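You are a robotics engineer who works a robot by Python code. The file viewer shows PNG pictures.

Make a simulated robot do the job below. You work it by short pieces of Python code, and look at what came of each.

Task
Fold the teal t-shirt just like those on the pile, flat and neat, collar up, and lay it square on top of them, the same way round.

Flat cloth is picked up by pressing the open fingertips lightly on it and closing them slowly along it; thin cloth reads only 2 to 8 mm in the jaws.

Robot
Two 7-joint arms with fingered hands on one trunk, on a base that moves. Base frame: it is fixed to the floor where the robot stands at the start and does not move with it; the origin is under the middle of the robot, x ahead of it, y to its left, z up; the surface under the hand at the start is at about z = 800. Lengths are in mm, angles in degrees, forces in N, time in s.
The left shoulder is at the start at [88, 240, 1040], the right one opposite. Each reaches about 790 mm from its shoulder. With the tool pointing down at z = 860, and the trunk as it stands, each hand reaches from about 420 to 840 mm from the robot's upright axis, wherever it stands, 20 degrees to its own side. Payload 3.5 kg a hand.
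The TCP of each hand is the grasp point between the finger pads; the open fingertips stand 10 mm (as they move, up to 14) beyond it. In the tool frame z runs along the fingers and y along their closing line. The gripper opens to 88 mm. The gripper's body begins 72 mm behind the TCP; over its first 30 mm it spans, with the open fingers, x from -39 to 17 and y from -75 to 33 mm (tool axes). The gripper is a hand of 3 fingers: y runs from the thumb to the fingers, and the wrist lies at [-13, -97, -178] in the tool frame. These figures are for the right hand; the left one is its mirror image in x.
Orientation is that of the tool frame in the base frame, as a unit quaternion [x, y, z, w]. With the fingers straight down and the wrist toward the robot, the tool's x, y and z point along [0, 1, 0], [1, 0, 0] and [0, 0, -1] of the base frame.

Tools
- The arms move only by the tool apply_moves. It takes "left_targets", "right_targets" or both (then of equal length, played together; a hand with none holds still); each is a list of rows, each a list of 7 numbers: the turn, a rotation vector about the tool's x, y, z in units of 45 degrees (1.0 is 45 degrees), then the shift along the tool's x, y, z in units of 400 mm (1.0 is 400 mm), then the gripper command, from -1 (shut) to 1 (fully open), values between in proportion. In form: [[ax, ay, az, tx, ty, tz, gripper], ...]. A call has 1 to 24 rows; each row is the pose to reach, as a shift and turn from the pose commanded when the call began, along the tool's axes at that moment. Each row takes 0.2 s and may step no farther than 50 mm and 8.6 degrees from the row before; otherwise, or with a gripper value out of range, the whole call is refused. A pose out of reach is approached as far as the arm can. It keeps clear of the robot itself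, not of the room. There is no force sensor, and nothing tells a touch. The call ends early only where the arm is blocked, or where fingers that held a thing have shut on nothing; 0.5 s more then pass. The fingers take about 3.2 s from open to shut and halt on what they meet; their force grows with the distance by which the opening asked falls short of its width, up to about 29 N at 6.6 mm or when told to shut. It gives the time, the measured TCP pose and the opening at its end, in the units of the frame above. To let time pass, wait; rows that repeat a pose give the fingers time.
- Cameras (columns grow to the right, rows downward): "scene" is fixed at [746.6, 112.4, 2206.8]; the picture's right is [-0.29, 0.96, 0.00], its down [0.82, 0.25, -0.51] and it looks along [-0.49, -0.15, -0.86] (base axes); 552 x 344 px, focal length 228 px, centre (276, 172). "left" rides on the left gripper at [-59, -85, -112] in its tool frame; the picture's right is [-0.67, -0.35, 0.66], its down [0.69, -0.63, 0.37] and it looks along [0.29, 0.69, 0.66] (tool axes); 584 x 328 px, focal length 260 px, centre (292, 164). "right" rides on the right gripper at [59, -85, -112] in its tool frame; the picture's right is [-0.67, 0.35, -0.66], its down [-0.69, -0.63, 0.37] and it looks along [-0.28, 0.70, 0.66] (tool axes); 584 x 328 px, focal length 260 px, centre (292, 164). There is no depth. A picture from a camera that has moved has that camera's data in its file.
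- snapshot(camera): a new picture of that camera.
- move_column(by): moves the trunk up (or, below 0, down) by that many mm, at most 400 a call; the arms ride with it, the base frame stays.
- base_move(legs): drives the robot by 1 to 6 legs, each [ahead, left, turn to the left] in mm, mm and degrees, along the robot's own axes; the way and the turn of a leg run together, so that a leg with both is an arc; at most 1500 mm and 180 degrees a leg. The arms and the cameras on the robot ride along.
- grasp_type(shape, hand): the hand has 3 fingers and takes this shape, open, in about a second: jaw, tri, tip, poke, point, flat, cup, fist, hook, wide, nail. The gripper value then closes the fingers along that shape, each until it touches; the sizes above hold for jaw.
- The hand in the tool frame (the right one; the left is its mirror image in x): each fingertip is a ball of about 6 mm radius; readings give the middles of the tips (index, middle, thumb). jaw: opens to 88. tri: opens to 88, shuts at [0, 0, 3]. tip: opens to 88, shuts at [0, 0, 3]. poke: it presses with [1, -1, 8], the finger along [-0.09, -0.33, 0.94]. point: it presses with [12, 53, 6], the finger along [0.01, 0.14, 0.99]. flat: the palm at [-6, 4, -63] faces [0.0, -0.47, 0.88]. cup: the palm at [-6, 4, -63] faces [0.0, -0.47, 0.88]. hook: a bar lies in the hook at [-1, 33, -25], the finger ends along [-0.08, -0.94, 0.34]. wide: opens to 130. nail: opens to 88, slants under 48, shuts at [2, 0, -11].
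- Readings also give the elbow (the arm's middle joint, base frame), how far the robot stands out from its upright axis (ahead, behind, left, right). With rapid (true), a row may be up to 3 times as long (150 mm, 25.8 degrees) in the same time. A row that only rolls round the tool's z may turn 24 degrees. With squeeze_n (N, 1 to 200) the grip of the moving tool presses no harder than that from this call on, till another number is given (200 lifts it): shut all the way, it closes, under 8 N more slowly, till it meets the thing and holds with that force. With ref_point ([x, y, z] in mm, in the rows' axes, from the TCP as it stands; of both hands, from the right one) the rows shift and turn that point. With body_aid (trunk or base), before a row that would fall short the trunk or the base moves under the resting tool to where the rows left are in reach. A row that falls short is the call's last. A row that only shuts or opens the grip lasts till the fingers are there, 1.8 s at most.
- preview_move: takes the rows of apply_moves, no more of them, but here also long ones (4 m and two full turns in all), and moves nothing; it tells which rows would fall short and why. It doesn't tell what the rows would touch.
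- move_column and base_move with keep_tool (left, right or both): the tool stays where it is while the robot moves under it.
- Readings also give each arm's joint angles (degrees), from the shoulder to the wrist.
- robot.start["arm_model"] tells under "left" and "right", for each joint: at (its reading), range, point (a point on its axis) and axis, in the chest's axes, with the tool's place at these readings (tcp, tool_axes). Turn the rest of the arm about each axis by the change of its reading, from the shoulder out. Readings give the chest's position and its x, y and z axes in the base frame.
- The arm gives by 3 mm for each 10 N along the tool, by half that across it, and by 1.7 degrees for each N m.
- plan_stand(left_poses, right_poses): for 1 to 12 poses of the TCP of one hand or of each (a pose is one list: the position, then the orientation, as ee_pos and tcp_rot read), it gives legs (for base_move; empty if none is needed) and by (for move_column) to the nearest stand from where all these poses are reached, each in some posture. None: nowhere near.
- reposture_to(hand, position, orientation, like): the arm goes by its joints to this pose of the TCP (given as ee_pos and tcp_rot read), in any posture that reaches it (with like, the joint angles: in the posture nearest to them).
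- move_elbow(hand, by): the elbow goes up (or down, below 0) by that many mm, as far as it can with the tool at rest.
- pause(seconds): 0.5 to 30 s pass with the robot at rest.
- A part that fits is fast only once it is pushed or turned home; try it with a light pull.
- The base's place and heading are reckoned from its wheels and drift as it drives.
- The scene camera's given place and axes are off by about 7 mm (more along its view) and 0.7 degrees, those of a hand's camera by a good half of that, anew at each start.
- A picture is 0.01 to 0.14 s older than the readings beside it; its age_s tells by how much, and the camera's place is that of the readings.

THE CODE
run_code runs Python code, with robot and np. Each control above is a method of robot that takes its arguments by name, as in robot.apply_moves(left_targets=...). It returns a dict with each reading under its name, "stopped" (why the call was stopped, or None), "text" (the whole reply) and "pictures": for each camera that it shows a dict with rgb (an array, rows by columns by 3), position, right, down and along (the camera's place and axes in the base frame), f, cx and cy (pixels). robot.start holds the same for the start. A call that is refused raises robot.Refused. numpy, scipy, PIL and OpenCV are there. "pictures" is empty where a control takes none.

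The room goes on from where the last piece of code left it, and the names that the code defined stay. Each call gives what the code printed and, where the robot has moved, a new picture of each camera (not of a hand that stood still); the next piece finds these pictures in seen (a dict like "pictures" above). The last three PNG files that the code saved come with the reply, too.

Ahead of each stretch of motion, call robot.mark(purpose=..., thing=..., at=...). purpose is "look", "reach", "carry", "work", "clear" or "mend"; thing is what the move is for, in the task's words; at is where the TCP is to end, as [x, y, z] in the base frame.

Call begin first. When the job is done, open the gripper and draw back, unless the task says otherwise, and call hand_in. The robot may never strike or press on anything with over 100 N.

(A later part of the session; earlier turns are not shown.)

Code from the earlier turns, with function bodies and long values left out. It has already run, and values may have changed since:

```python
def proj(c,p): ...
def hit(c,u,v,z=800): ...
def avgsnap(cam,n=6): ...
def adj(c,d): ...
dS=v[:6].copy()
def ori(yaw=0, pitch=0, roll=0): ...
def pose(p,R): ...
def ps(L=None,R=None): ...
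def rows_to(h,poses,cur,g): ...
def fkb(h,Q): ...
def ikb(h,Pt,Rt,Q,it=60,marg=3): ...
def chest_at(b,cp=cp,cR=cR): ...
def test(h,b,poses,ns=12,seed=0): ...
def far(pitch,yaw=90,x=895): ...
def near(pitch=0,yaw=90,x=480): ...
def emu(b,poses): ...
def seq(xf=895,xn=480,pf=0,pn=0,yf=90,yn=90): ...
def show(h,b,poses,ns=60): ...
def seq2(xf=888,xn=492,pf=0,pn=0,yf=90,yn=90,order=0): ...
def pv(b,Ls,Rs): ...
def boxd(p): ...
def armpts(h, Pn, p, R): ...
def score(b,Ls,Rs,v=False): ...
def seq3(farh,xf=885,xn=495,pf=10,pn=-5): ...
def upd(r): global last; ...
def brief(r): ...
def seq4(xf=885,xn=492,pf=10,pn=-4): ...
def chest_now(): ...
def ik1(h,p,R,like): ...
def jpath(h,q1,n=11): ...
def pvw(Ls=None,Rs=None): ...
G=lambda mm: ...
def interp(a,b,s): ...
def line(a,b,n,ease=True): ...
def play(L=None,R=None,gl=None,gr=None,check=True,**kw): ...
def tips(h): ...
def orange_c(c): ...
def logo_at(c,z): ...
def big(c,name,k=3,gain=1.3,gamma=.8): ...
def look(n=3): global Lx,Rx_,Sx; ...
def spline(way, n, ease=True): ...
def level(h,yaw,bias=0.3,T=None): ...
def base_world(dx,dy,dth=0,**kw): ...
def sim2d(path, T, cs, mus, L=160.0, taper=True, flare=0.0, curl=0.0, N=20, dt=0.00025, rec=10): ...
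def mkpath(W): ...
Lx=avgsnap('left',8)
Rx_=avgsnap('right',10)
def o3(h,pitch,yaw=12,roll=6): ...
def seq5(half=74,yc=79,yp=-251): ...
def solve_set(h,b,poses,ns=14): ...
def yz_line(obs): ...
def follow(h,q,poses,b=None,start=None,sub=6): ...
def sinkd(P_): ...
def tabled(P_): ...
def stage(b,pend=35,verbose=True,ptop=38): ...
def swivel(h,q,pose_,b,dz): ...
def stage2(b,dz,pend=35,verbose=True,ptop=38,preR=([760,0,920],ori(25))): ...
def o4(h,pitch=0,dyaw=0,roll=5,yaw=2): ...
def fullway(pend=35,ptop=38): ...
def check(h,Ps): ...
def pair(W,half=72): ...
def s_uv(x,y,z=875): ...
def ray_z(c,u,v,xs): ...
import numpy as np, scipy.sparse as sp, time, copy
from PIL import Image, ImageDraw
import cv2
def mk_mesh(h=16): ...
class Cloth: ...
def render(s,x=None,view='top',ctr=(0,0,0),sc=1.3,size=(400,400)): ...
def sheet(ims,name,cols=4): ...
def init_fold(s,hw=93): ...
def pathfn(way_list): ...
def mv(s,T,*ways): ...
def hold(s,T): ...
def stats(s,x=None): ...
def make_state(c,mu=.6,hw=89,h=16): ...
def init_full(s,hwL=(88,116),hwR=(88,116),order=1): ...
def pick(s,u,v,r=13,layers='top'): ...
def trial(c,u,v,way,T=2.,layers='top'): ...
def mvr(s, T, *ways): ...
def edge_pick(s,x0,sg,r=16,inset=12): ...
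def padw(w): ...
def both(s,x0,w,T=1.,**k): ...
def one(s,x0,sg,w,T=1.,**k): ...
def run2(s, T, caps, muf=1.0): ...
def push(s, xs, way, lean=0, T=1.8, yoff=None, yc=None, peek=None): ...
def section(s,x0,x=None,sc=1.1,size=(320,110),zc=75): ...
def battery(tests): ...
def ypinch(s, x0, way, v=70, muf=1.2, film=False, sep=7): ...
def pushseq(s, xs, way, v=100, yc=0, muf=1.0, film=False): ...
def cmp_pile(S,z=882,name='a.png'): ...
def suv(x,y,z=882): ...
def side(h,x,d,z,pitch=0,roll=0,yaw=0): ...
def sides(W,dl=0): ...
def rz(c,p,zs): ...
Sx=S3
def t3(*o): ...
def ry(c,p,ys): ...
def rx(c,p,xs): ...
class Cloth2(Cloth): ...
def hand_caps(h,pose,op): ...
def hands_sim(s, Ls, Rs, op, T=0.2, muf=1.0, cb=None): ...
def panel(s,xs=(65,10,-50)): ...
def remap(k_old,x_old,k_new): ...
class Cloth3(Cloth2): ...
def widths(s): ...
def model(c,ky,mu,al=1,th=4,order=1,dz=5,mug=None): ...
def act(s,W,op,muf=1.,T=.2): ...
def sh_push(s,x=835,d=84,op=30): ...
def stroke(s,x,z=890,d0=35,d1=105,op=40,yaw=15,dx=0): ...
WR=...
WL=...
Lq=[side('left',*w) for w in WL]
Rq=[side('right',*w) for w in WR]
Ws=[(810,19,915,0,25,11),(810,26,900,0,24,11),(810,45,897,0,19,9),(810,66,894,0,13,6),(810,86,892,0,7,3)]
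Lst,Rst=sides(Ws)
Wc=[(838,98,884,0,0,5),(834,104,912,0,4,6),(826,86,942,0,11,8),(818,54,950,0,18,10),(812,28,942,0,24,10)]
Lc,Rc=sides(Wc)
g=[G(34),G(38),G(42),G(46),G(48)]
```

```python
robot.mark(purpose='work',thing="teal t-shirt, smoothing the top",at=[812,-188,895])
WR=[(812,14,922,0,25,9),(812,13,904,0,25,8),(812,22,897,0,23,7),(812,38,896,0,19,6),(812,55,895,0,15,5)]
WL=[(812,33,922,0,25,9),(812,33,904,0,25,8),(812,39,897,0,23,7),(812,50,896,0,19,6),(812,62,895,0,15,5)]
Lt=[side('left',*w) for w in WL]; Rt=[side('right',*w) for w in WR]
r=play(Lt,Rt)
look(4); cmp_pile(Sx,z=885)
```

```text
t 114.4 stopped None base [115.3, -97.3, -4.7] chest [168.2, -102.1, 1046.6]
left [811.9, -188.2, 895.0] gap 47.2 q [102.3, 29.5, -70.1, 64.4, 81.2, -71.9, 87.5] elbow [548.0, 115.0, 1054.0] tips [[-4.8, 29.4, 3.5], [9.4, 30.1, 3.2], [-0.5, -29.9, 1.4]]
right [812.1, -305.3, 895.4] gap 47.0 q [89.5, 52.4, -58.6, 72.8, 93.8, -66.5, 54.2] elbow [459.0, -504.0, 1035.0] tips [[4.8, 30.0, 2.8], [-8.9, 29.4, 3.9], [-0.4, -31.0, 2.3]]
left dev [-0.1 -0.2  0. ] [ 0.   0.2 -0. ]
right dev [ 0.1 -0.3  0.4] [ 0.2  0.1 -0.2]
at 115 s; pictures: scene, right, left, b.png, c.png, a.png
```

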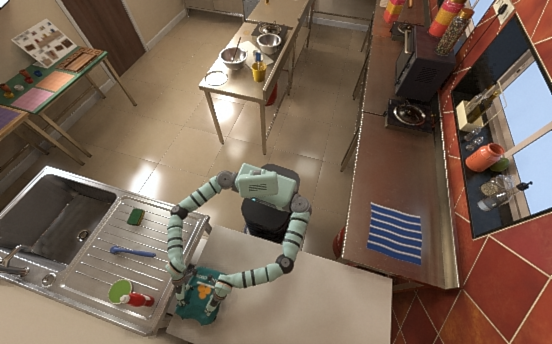

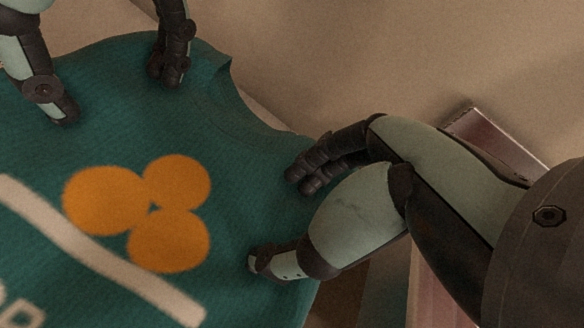

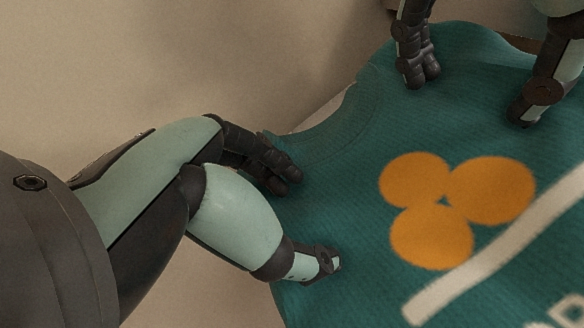

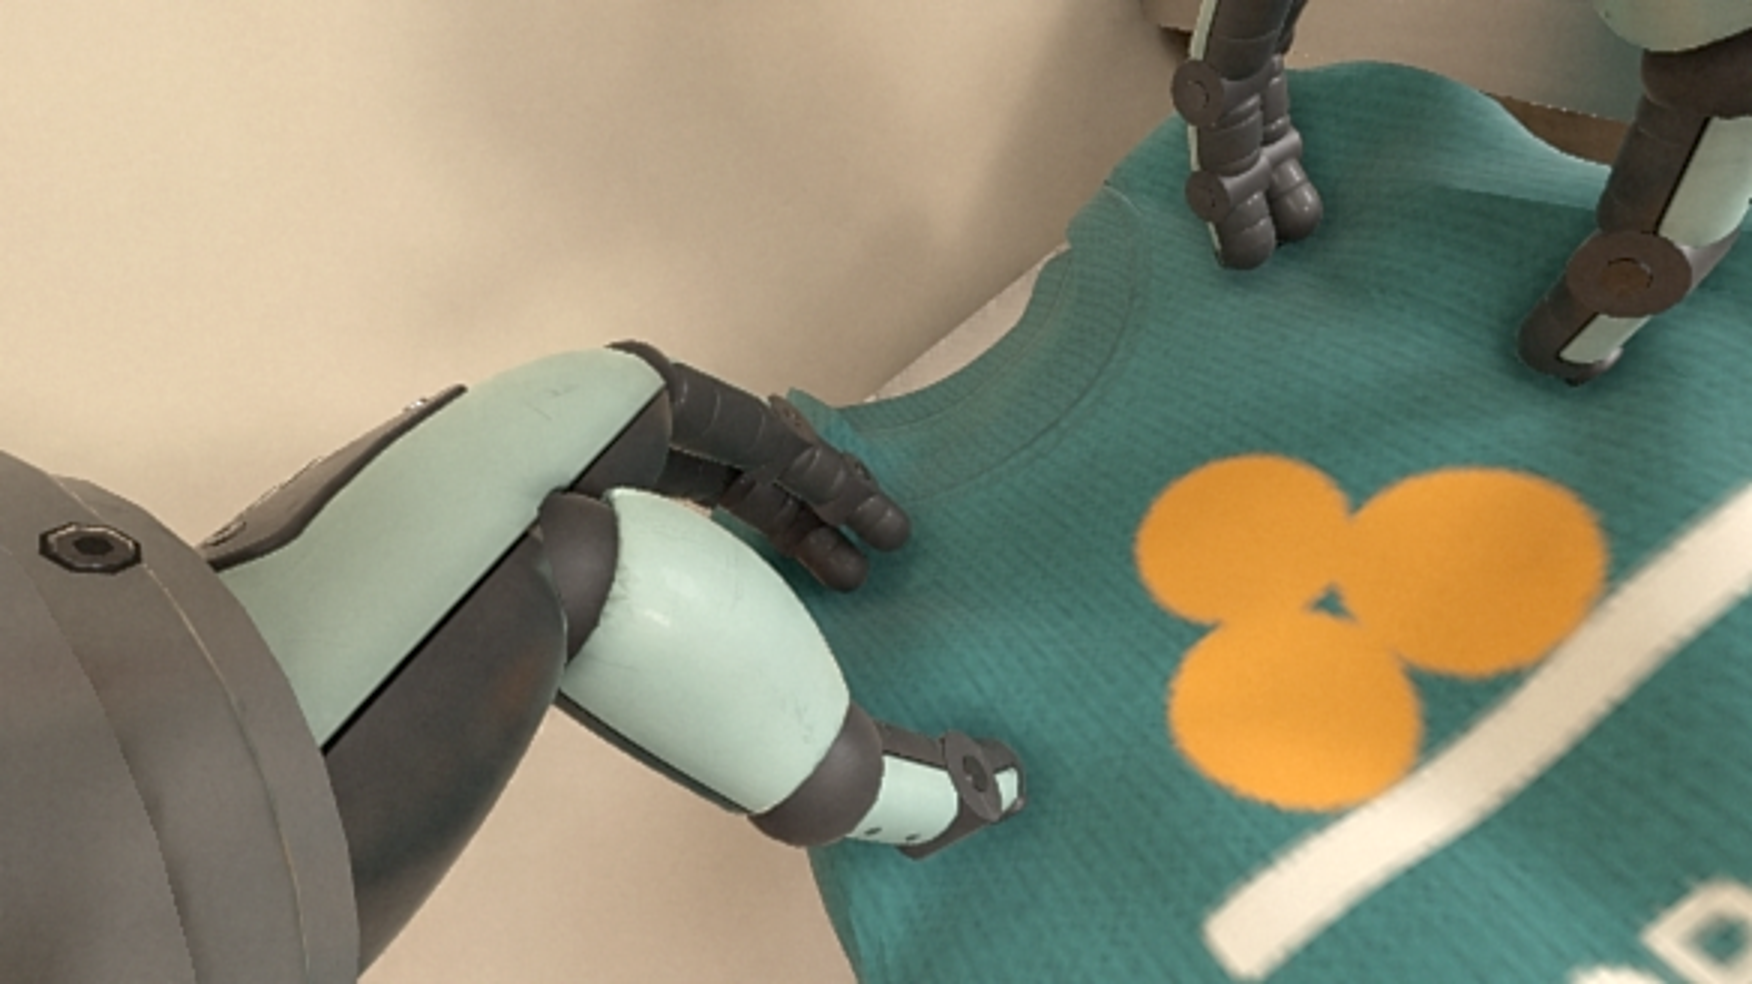

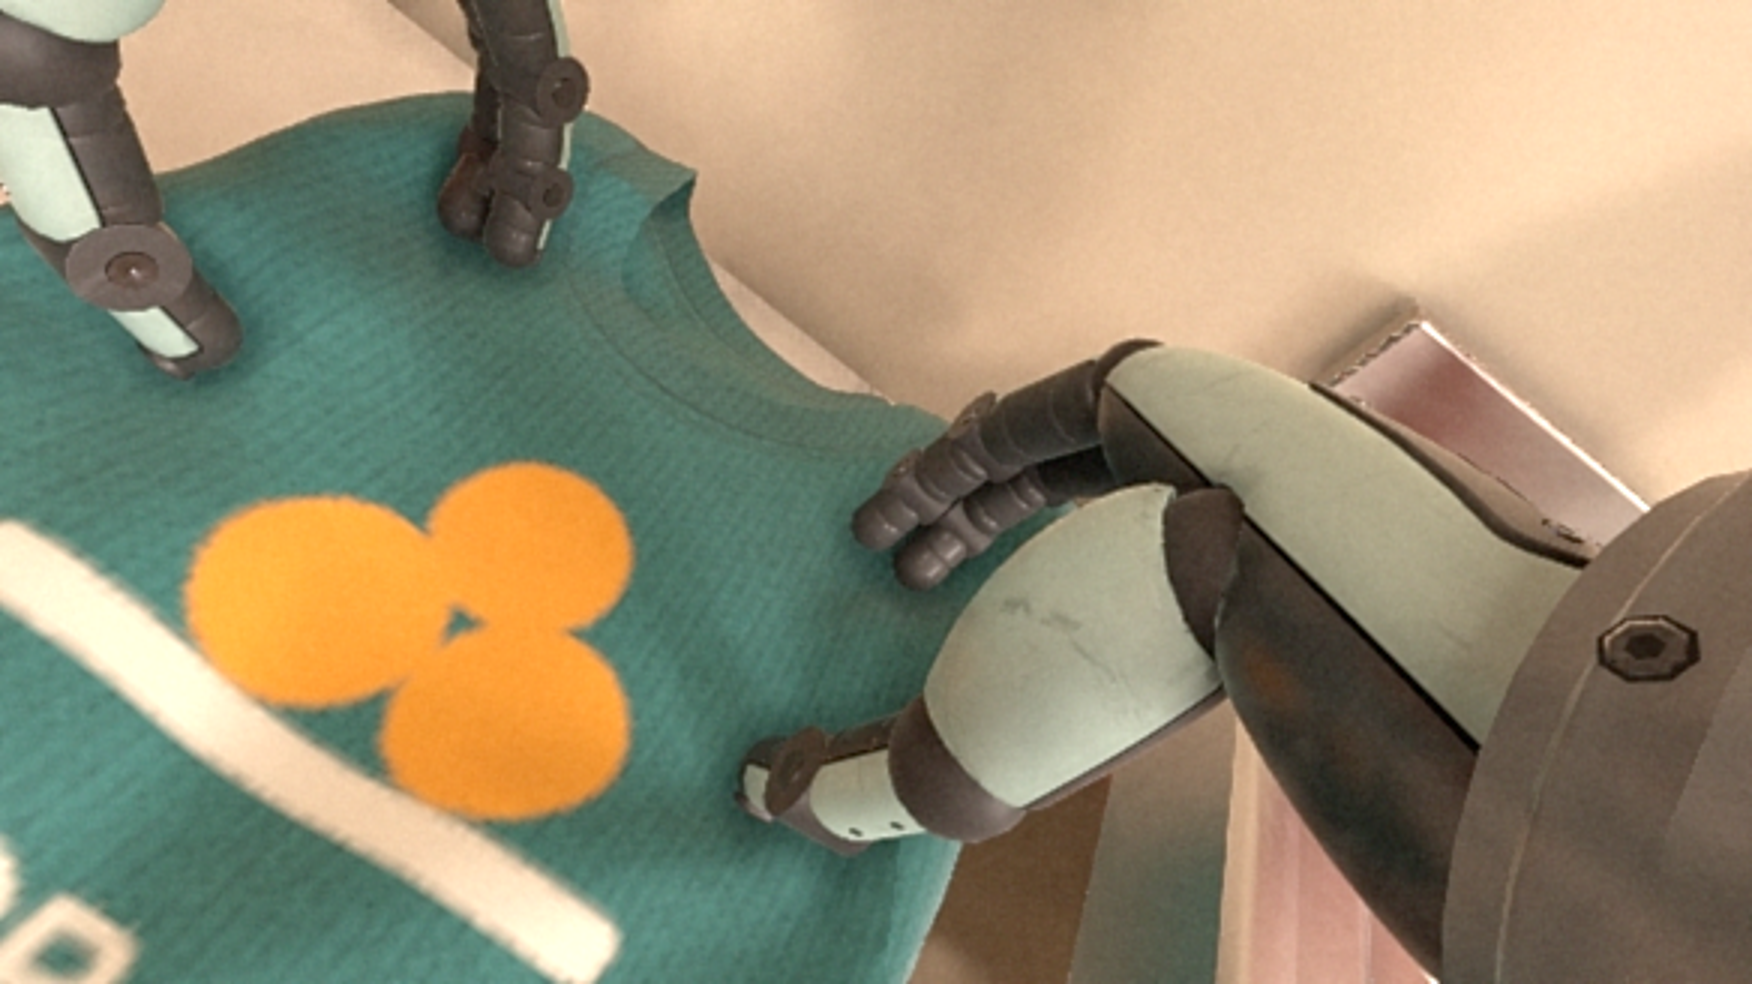

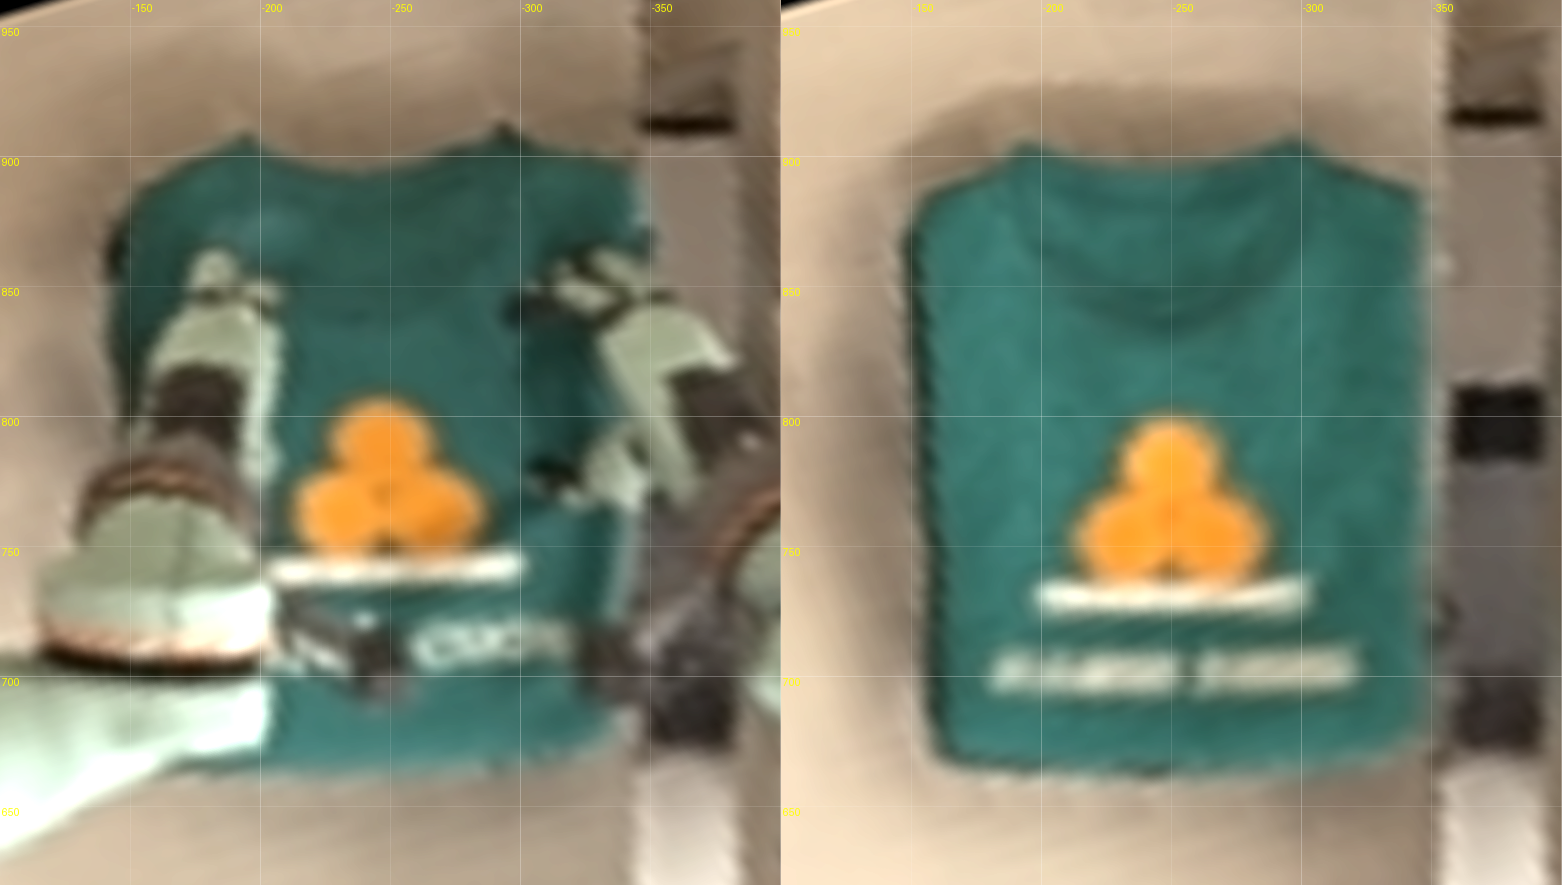

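```python
S4,L4_,R4_=Sx,Lx,Rx_
def stereo(A,B,pa,win=11,zs=np.arange(860,925,.5),blur=0):
    # plane-sweep at one pixel of A with a level patch
    ga=cv2.cvtColor(A['rgb'],cv2.COLOR_RGB2GRAY).astype('f4'); gb=cv2.cvtColor(B['rgb'],cv2.COLOR_RGB2GRAY).astype('f4'); best=[]
    g=np.stack(np.meshgrid(np.linspace(-win,win,25),np.linspace(-win,win,25)),-1)
    for z in zs:
        p=hit(A,pa[0]/3,pa[1]/3,z); P=np.dstack([g+p[:2],np.full((25,25),z)])
        ua,_=proj(A,P); ub,_=proj(B,P); a=cv2.remap(ga,(ua[...,0]-.5).astype('f4'),(ua[...,1]-.5).astype('f4'),1); b=cv2.remap(gb,(ub[...,0]-.5).astype('f4'),(ub[...,1]-.5).astype('f4'),1)
        best.append((np.corrcoef(a.ravel(),b.ravel())[0,1],p))
    c,p=max(best,key=lambda t:np.nan_to_num(t[0],nan=-1)); return round(c,2),p.round()
for nm,p in {'hole':(1330,603),'logo top':(1170,490),'logo L':(1250,800),'logo R':(1560,490),'bar mid':(1530,720),'barL':(1240,945),'neck':(1050,420)}.items(): print(nm,stereo(Lx,Rx_,p))
print('collar tipL',t3((Lx,792,390),(Rx_,695,172),(None,910,-194)))
print('R shoulder top',rx(Lx,(1380,62),(820,850,880)),'\nL shoulder top',rx(Rx_,(440,92),(830,860,890)))
print(tips('left').round(),tips('right').round())
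```

```text
hole (np.float64(0.84), array([ 773., -250.,  885.]))
logo top (np.float64(0.92), array([ 805., -246.,  890.]))
logo L (np.float64(0.97), array([ 756., -219.,  888.]))
logo R (np.float64(0.93), array([ 765., -285.,  888.]))
bar mid (np.float64(0.96), array([ 745., -255.,  886.]))
barL (np.float64(0.87), array([ 745., -205.,  876.]))
neck (np.float64(0.23), array([ 853., -246.,  872.]))
collar tipL (array([ 911., -197.,  887.]), array([2. , 2.7, 4.1]))
R shoulder top [array([ 820., -311.,  928.]), array([ 850., -343.,  900.]), array([ 880., -375.,  873.])] 
L shoulder top [array([ 830., -187.,  925.]), array([ 860., -160.,  898.]), array([ 890., -133.,  872.])]
[[ 841. -196.  893.]
 [ 843. -183.  890.]
 [ 782. -187.  893.]] [[ 842. -298.  895.]
 [ 842. -310.  890.]
 [ 781. -308.  892.]]
at 115 s; pictures: none, as the robot has not moved
```

```python
robot.mark(purpose='clear',thing="teal t-shirt",at=[770,-100,960])
WR=[(812,57,910,0,14,5),(808,66,932,0,11,4),(792,86,952,2,7,3),(770,104,960,4,4,2)]
WL=[(812,64,910,0,14,5),(808,78,932,0,12,4),(792,115,952,2,10,3),(770,150,960,4,8,2)]
Lt=[side('left',*w) for w in WL]; Rt=[side('right',*w) for w in WR]
r=play(Lt,Rt)
look(6); cmp_pile(Sx,z=885)
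```

```text
t 116.0 stopped None base [115.3, -97.3, -4.7] chest [167.2, -101.5, 1046.7]
left [770.0, -100.1, 960.2] gap 47.2 q [105.6, 47.8, -69.9, 90.0, 86.5, -87.8, 100.2] elbow [535.0, 201.0, 1099.0] tips [[-4.8, 29.4, 3.5], [9.4, 30.1, 3.2], [-0.5, -29.9, 1.4]]
right [769.7, -353.8, 959.8] gap 47.0 q [94.5, 64.6, -60.0, 89.0, 91.9, -78.4, 65.8] elbow [426.0, -545.0, 1080.0] tips [[4.8, 30.0, 2.8], [-8.9, 29.4, 3.9], [-0.4, -31.0, 2.3]]
left dev [ 0.  -0.1  0.2] [-0.3 -0.2 -0.2]
right dev [-0.3  0.2 -0.2] [-0.1 -0.1 -0.2]
at 116 s; pictures: scene, right, left, b.png, c.png, a.png
```

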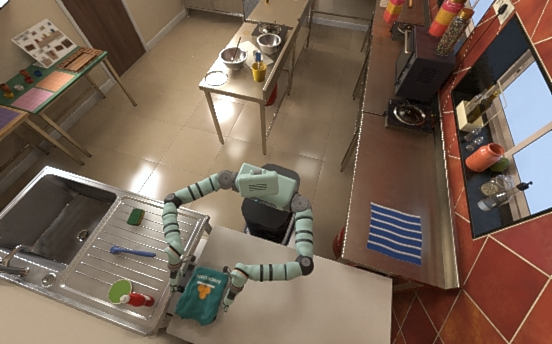

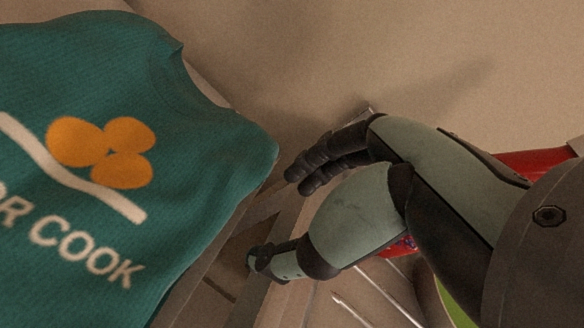

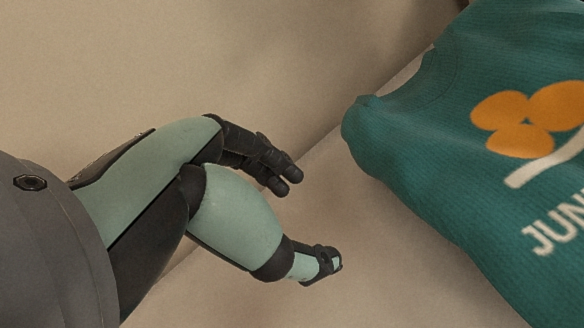

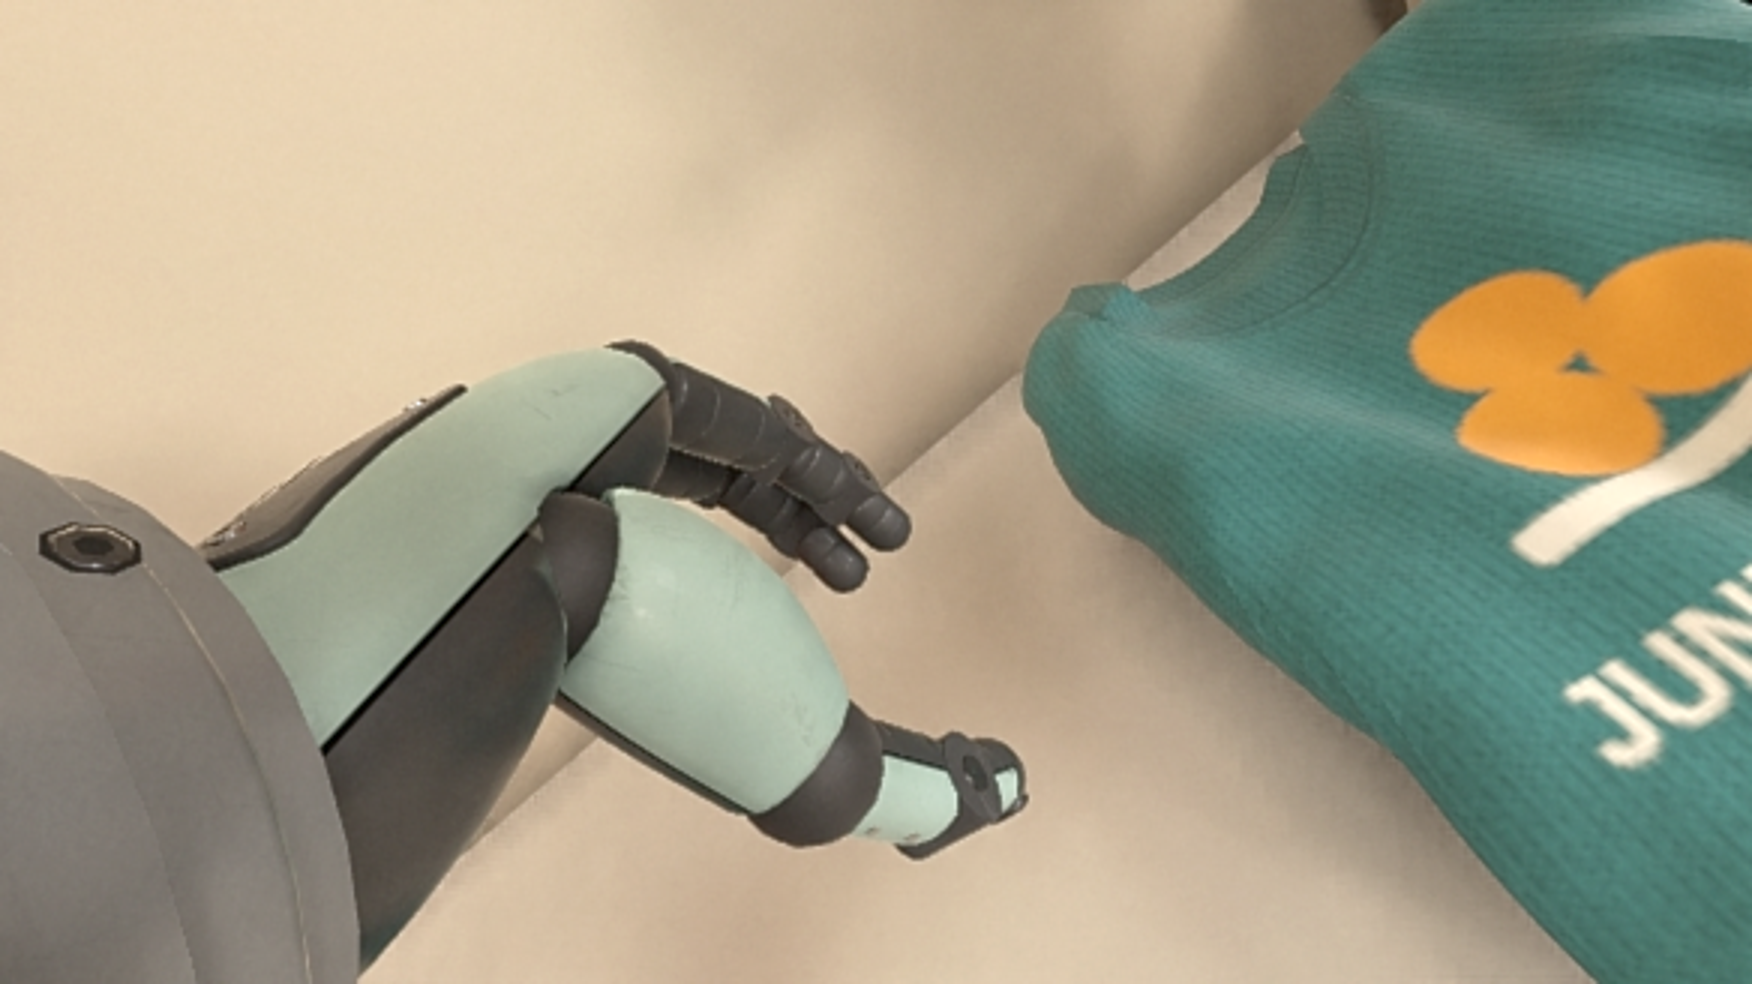

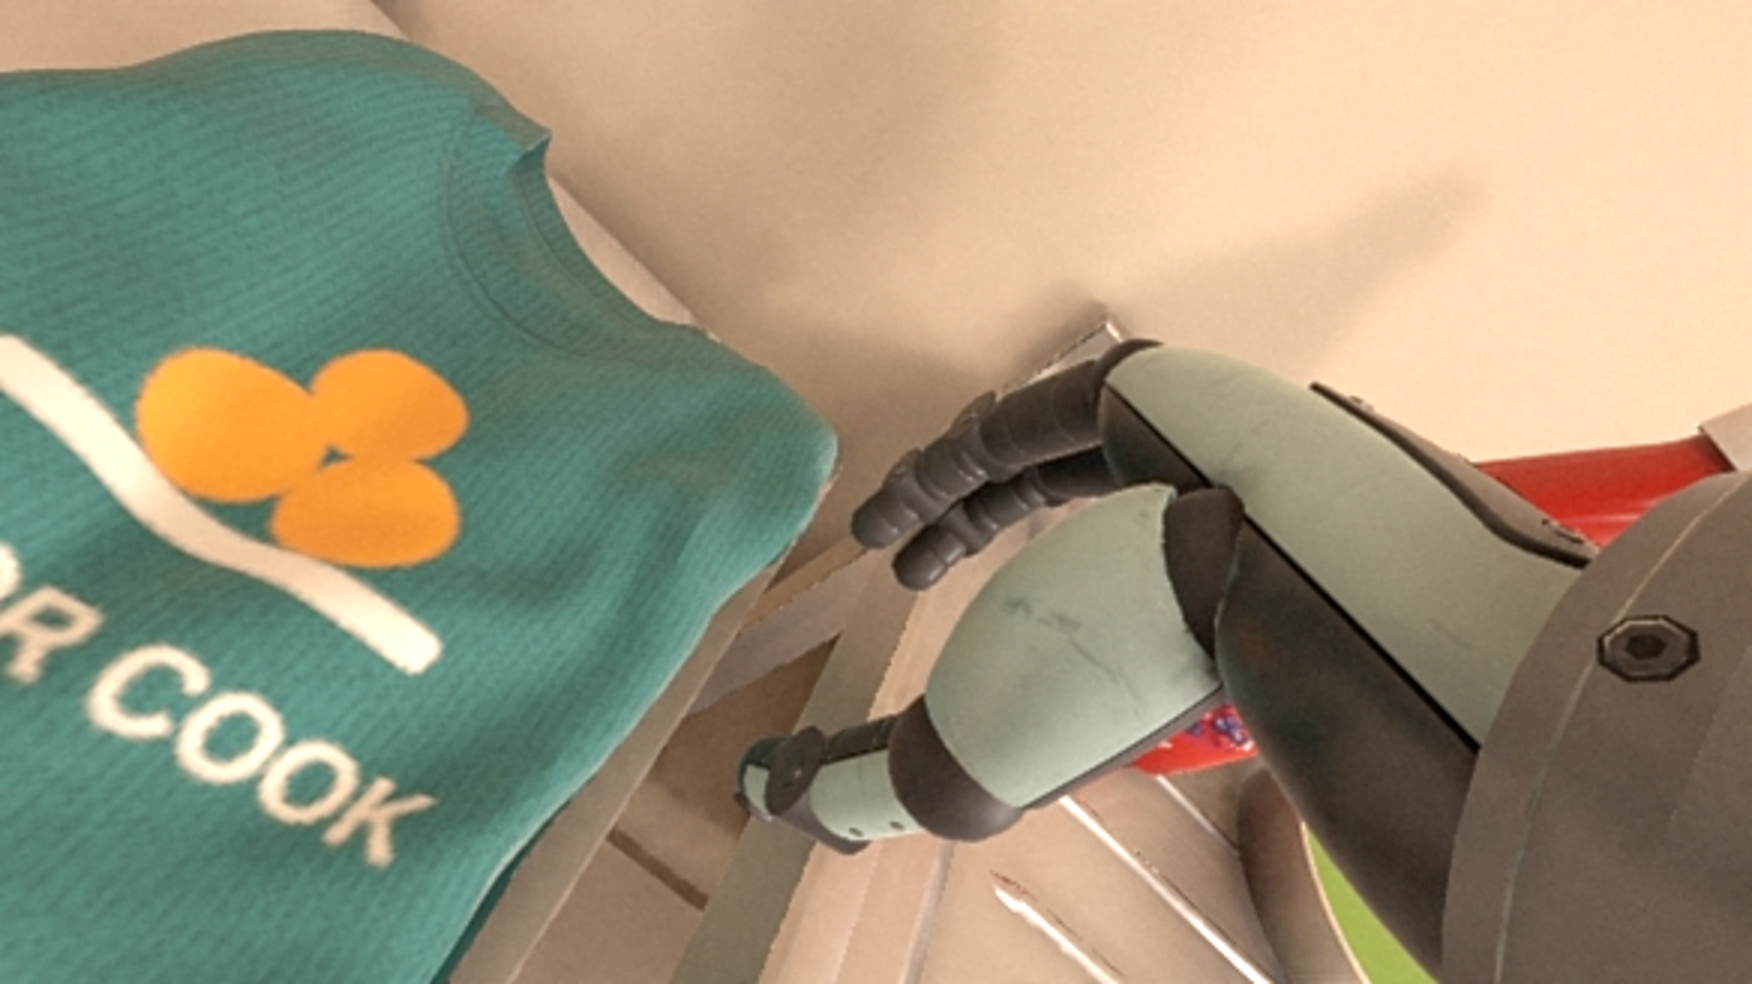

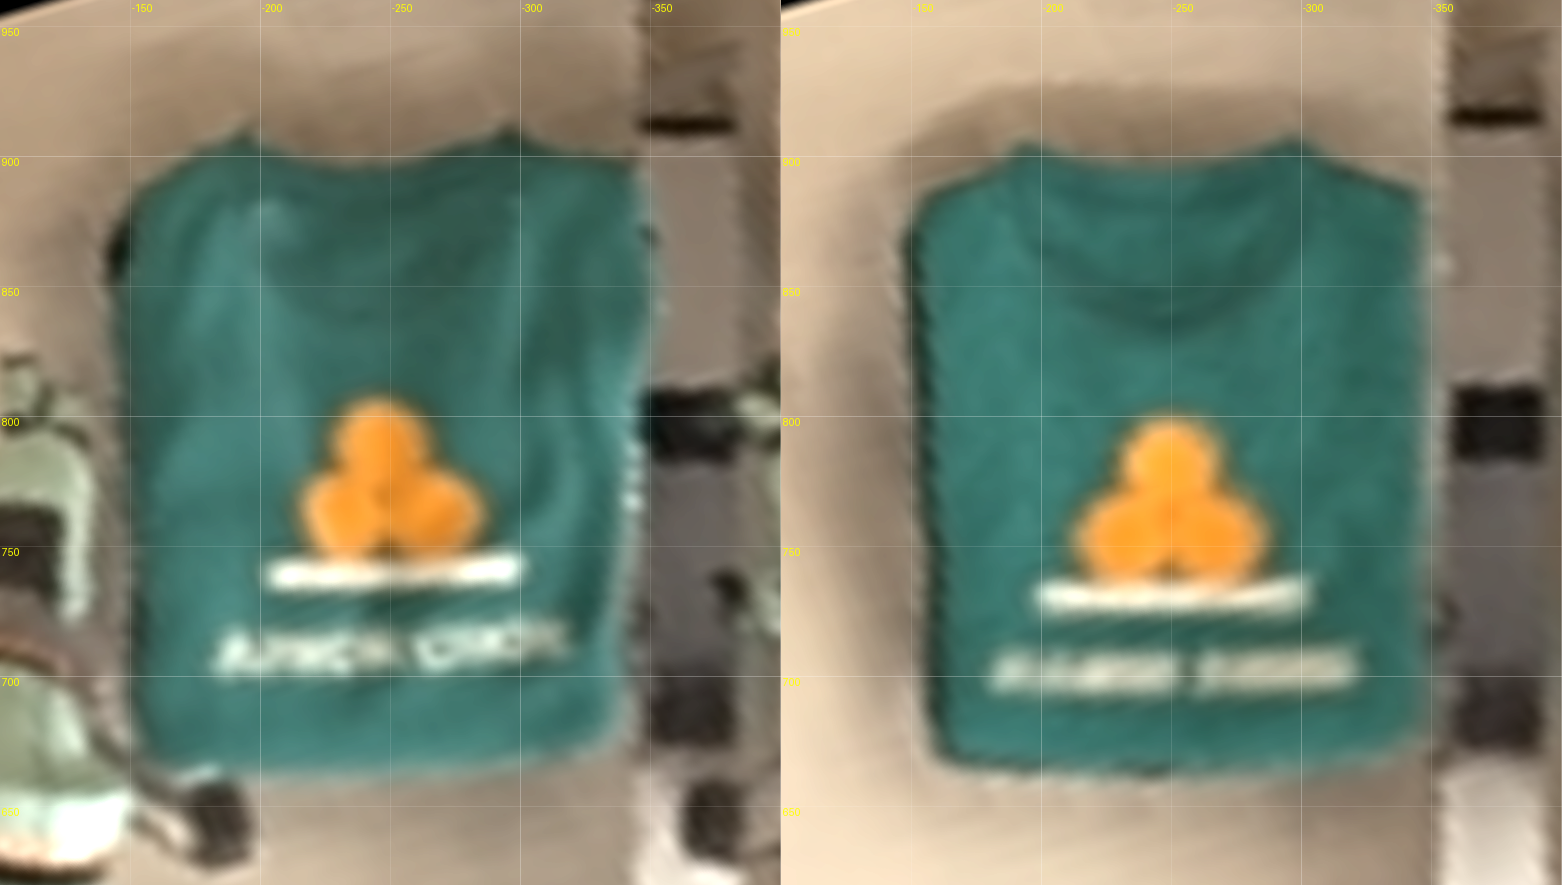

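```python
S5=adj(avgsnap('scene',10),dS); L5=avgsnap('left',10); R5=avgsnap('right',16); Sx=S5; Lx=L5; Rx_=R5
print(L5['position'],R5['position'])
for nm,p in {'hole':(1578,362),'logo top':(1430,320),'logo L':(1520,465),'bar mid':(1720,430),'barL':(1535,548),'J':(1610,720),'U':(1700,670)}.items(): print(nm,stereo(L5,R5,p,win=8))
print('barR',t3((R5,425,660),(None,742,-301)),'K',t3((R5,435,800),(None,720,-320)),'barL',t3((L5,1528,553),(None,738,-203)),'J',t3((L5,1620,760),(None,702,-184)))
print('tipL',t3((L5,1075,288),(R5,550,132),(None,910,-193)))
print('left pillow silhouette from right cam')
for p in [(0,72),(130,65),(230,38),(320,30),(400,42),(470,72)]: print(p,ry(R5,p,(-190,-175,-160)))
print('left edge from left cam')
for p in [(1060,305),(1025,380),(1060,475),(1140,540),(1250,645),(1400,760)]: print(p,rz(L5,p,(875,885,895,905)))
print('right edge from right cam')
for p in [(775,375),(836,445),(800,535),(720,608),(620,745),(520,850)]: print(p,rz(R5,p,(875,885,895,905)))
# dense sweep
def sweep(A,B,xr=(690,910),yr=(-350,-150),zs=np.arange(865,921,1.),res=.6,w=25):
    xs=np.arange(xr[1],xr[0],-res); ys=np.arange(yr[1],yr[0],-res); X,Y=np.meshgrid(xs,ys,indexing='ij'); C=[]
    g=[cv2.cvtColor(c['rgb'],cv2.COLOR_RGB2GRAY).astype('f4') for c in(A,B)]
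    for z in zs:
        P=np.stack([X,Y,np.full_like(X,z)],-1); I=[]; ok=np.ones(X.shape,bool)
        for c,gg in zip((A,B),g):
            uv,_=proj(c,P); ok&=(uv[...,0]>1)&(uv[...,0]<583)&(uv[...,1]>1)&(uv[...,1]<327)
            im=cv2.remap(gg,(uv[...,0]-.5).astype('f4'),(uv[...,1]-.5).astype('f4'),cv2.INTER_CUBIC); im=cv2.GaussianBlur(im,(0,0),1)-cv2.GaussianBlur(im,(0,0),6); I.append(im)
        f=lambda a:cv2.GaussianBlur(a,(0,0),w/2.5); C.append(np.where(ok,f(I[0]*I[1])/np.sqrt(f(I[0]**2)*f(I[1]**2)+1e-6),-1))
    C=np.array(C); return xs,ys,zs[C.argmax(0)],C.max(0)
xs,ys,Z,Cc=sweep(L5,R5)
im=cv2.applyColorMap(np.clip((Z-865)/55*255,0,255).astype('u1'),cv2.COLORMAP_TURBO)[...,::-1].copy(); im[Cc<.35]=0
Image.fromarray(im).resize((im.shape[1]*2,im.shape[0]*2),0).save('a.png')
for x in range(880,690,-20):
    i=np.argmin(abs(xs-x)); print(x,[int(Z[i,j]) if Cc[i,j]>.35 else 0 for j in [np.argmin(abs(ys-y)) for y in range(-160,-345,-15)]])
```

```text
[ 675.1 -139.4 1072.3] [ 674.7 -305.7 1069.9]
hole (np.float64(0.67), array([ 774., -251.,  878.]))
logo top (np.float64(0.88), array([ 805., -244.,  882.]))
logo L (np.float64(0.95), array([ 760., -221.,  884.]))
bar mid (np.float64(0.74), array([ 744., -250.,  878.]))
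numpy/lib/_function_base_impl.py:3065: RuntimeWarning: invalid value encountered in divide
  c /= stddev[:, None]
numpy/lib/_function_base_impl.py:3066: RuntimeWarning: invalid value encountered in divide
  c /= stddev[None, :]
barL (np.float64(0.62), array([ 752., -216.,  862.]))
J (np.float64(nan), array([ 718., -195.,  860.]))
U (np.float64(nan), array([ 717., -214.,  860.]))
barR (array([ 743., -298.,  896.]), array([1.6, 1.6])) K (array([ 722., -317.,  899.]), array([2.8, 2.8])) barL (array([ 738., -199.,  903.]), array([0.8, 0.8])) J (array([ 703., -177.,  913.]), array([0.3, 0.3]))
tipL (array([ 912., -197.,  883.]), array([1. , 3.9, 4.5]))
left pillow silhouette from right cam
(0, 72) [array([ 760., -190.,  935.]), array([ 771., -175.,  917.]), array([ 783., -160.,  899.])]
(130, 65) [array([ 780., -190.,  932.]), array([ 794., -175.,  914.]), array([ 808., -160.,  896.])]
(230, 38) [array([ 799., -190.,  934.]), array([ 815., -175.,  917.]), array([ 831., -160.,  899.])]
(320, 30) [array([ 820., -190.,  933.]), array([ 839., -175.,  915.]), array([ 857., -160.,  897.])]
(400, 42) [array([ 844., -190.,  925.]), array([ 866., -175.,  907.]), array([ 888., -160.,  888.])]
(470, 72) [array([ 876., -190.,  909.]), array([ 902., -175.,  888.]), array([ 928., -160.,  867.])]
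left edge from left cam
(1060, 305) [array([ 920., -192.]), array([ 907., -189.]), array([ 895., -186.]), array([ 883., -184.])]
(1025, 380) [array([ 900., -162.]), array([ 889., -161.]), array([ 877., -160.]), array([ 866., -158.])]
(1060, 475) [array([ 852., -147.]), array([ 843., -147.]), array([ 834., -147.]), array([ 825., -146.])]
(1140, 540) [array([ 813., -152.]), array([ 806., -151.]), array([ 799., -150.]), array([ 792., -150.])]
(1250, 645) [array([ 769., -153.]), array([ 764., -152.]), array([ 759., -152.]), array([ 754., -151.])]
(1400, 760) [array([ 730., -159.]), array([ 727., -158.]), array([ 724., -157.]), array([ 721., -156.])]
right edge from right cam
(775, 375) [array([ 916., -314.]), array([ 903., -313.]), array([ 891., -313.]), array([ 879., -312.])]
(836, 445) [array([ 911., -349.]), array([ 899., -347.]), array([ 887., -345.]), array([ 875., -343.])]
(800, 535) [array([ 862., -357.]), array([ 852., -354.]), array([ 842., -352.]), array([ 833., -349.])]
(720, 608) [array([ 816., -348.]), array([ 809., -346.]), array([ 802., -344.]), array([ 794., -342.])]
(620, 745) [array([ 765., -347.]), array([ 760., -345.]), array([ 755., -343.]), array([ 751., -341.])]
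(520, 850) [array([ 732., -342.]), array([ 729., -340.]), array([ 726., -338.]), array([ 724., -336.])]
880 [889, 893, 904, 0, 0, 904, 908, 872, 0, 884, 884, 0, 0]
860 [889, 866, 0, 882, 0, 917, 920, 0, 0, 885, 0, 896, 0]
840 [0, 920, 0, 0, 0, 0, 0, 883, 0, 0, 0, 900, 875]
820 [0, 918, 0, 0, 0, 881, 0, 876, 0, 891, 891, 896, 886]
800 [888, 0, 0, 0, 879, 880, 879, 882, 883, 913, 916, 0, 0]
780 [0, 0, 0, 885, 884, 878, 878, 885, 884, 0, 0, 0, 0]
760 [0, 0, 0, 886, 885, 880, 877, 0, 0, 0, 0, 0, 0]
740 [0, 0, 0, 0, 878, 875, 878, 0, 0, 0, 0, 0, 0]
720 [0, 0, 0, 0, 0, 0, 0, 0, 0, 0, 0, 0, 0]
700 [0, 0, 0, 0, 0, 0, 0, 0, 0, 0, 0, 0, 0]
at 116 s; pictures: a.png
```

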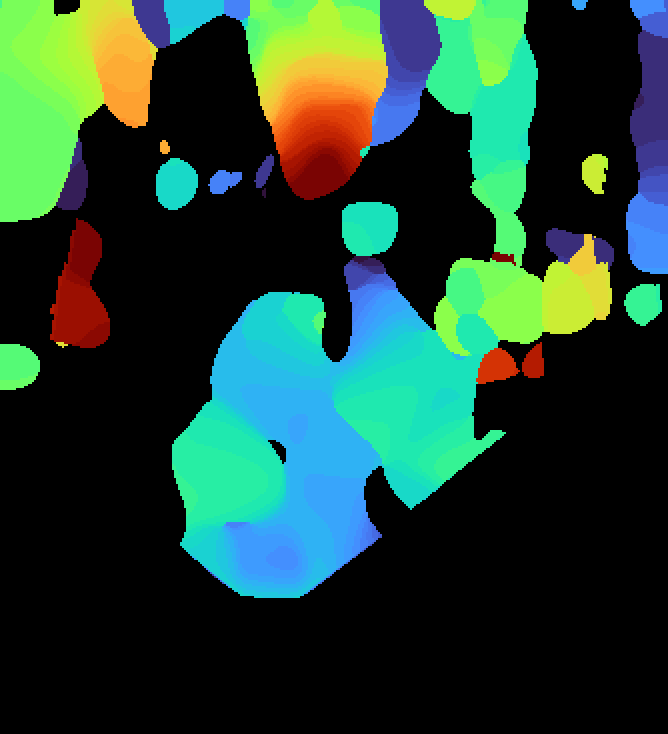

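```python
WL=[(745,150,963,7,7,2),(705,147,966,11,6,2),(660,143,968,15,5,2),(620,138,970,18,4,2),(595,135,970,20,4,2)]
WR=[(745,100,963,7,4,2),(705,93,966,11,3,2),(660,84,968,15,3,2),(620,76,970,18,2,2),(595,72,970,20,2,2)]
Lt=[side('left',*w) for w in WL]; Rt=[side('right',*w) for w in WR]
check('right',Rt); check('left',Lt); print(pvw(Lt,Rt))
```

```text
right [ 745. -350.  963.] [ 93.  69. -60.  98.  88. -77.  71.] e 0.0 elbow [ 412. -562. 1079.] sink 85.0 table 226.0
right [ 705. -343.  966.] [ 91.  74. -59. 112.  83. -78.  81.] e 0.0 elbow [ 387. -581. 1085.] sink 92.0 table 234.0
right [ 660. -334.  968.] [ 89.  80. -58. 125.  77. -79.  91.] e 0.0 elbow [ 362. -597. 1091.] sink 99.0 table 243.0
right [ 620. -326.  970.] [ 89.  84. -58. 136.  75. -84. 101.] e 0.0 elbow [ 346. -605. 1098.] sink 105.0 table 253.0
right [ 595. -322.  970.] [ 70.  77. -34. 141.  78. -99. 102.] e 3.0 elbow [ 350. -607. 1038.] sink 97.0 table 195.0
left [ 745. -100.  963.] [106.  50. -71.  98.  85. -91. 107.] e 0.0 elbow [ 533.  208. 1103.] sink 280.0 table 229.0
left [ 705. -103.  966.] [108.  52. -73. 109.  83. -97. 119.] e 0.0 elbow [ 529.  215. 1114.] sink 273.0 table 235.0
left [ 660. -107.  968.] [ 111.   52.  -76.  120.   84. -106.  133.] e 0.0 elbow [ 527.  211. 1128.] sink 265.0 table 240.0
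left [ 620. -112.  970.] [ 116.   50.  -80.  127.   88. -115.  146.] e 0.0 elbow [ 526.  196. 1147.] sink 256.0 table 246.0
left [ 595. -115.  970.] [ 119.   48.  -82.  132.   91. -119.  155.] e 0.0 elbow [ 525.  183. 1160.] sink 251.0 table 251.0
['every row is in reach']
at 116 s; pictures: scene
```

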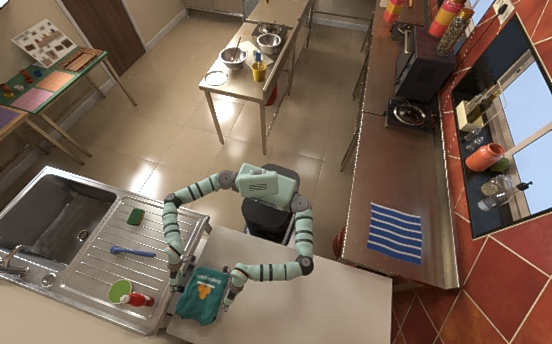

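```python
robot.mark(purpose='clear',thing="teal t-shirt on the pile",at=[625,-112,985])
WL=[(750,150,964,7,7,2),(712,147,971,11,6,2),(670,143,978,15,5,2),(638,139,983,18,4,2),(625,138,985,19,4,2)]
WR=[(750,100,964,7,4,2),(712,94,971,11,3,2),(670,86,978,15,3,2),(638,80,983,18,2,2),(625,78,985,19,2,2)]
Lt=[side('left',*w) for w in WL]; Rt=[side('right',*w) for w in WR]
g=[G(56),G(65),G(74),G(82),1.0]
r=play(Lt,Rt,g,g)
look(10); cmp_pile(Sx,z=885)
```

```text
t 117.5 stopped None base [115.3, -97.3, -4.7] chest [167.3, -102.0, 1046.0]
left [624.9, -111.9, 984.6] gap 87.0 q [119.0, 50.6, -79.6, 127.1, 89.8, -114.4, 145.1] elbow [521.0, 198.0, 1160.0] tips [[-5.8, 48.2, 4.2], [8.5, 50.5, 5.3], [0.0, -49.7, 0.9]]
right [625.3, -327.9, 985.2] gap 82.2 q [92.1, 85.3, -58.2, 135.6, 76.5, -83.3, 99.9] elbow [341.0, -604.0, 1109.0] tips [[4.6, 47.5, 2.9], [-9.5, 49.8, 4.0], [0.0, -50.4, 1.0]]
left dev [-0.1  0.1 -0.4] [-0.1 -0.1  0.2]
right dev [0.3 0.1 0.2] [-0.  -0.2 -0. ]
at 117 s; pictures: scene, right, left, b.png, c.png, a.png
```

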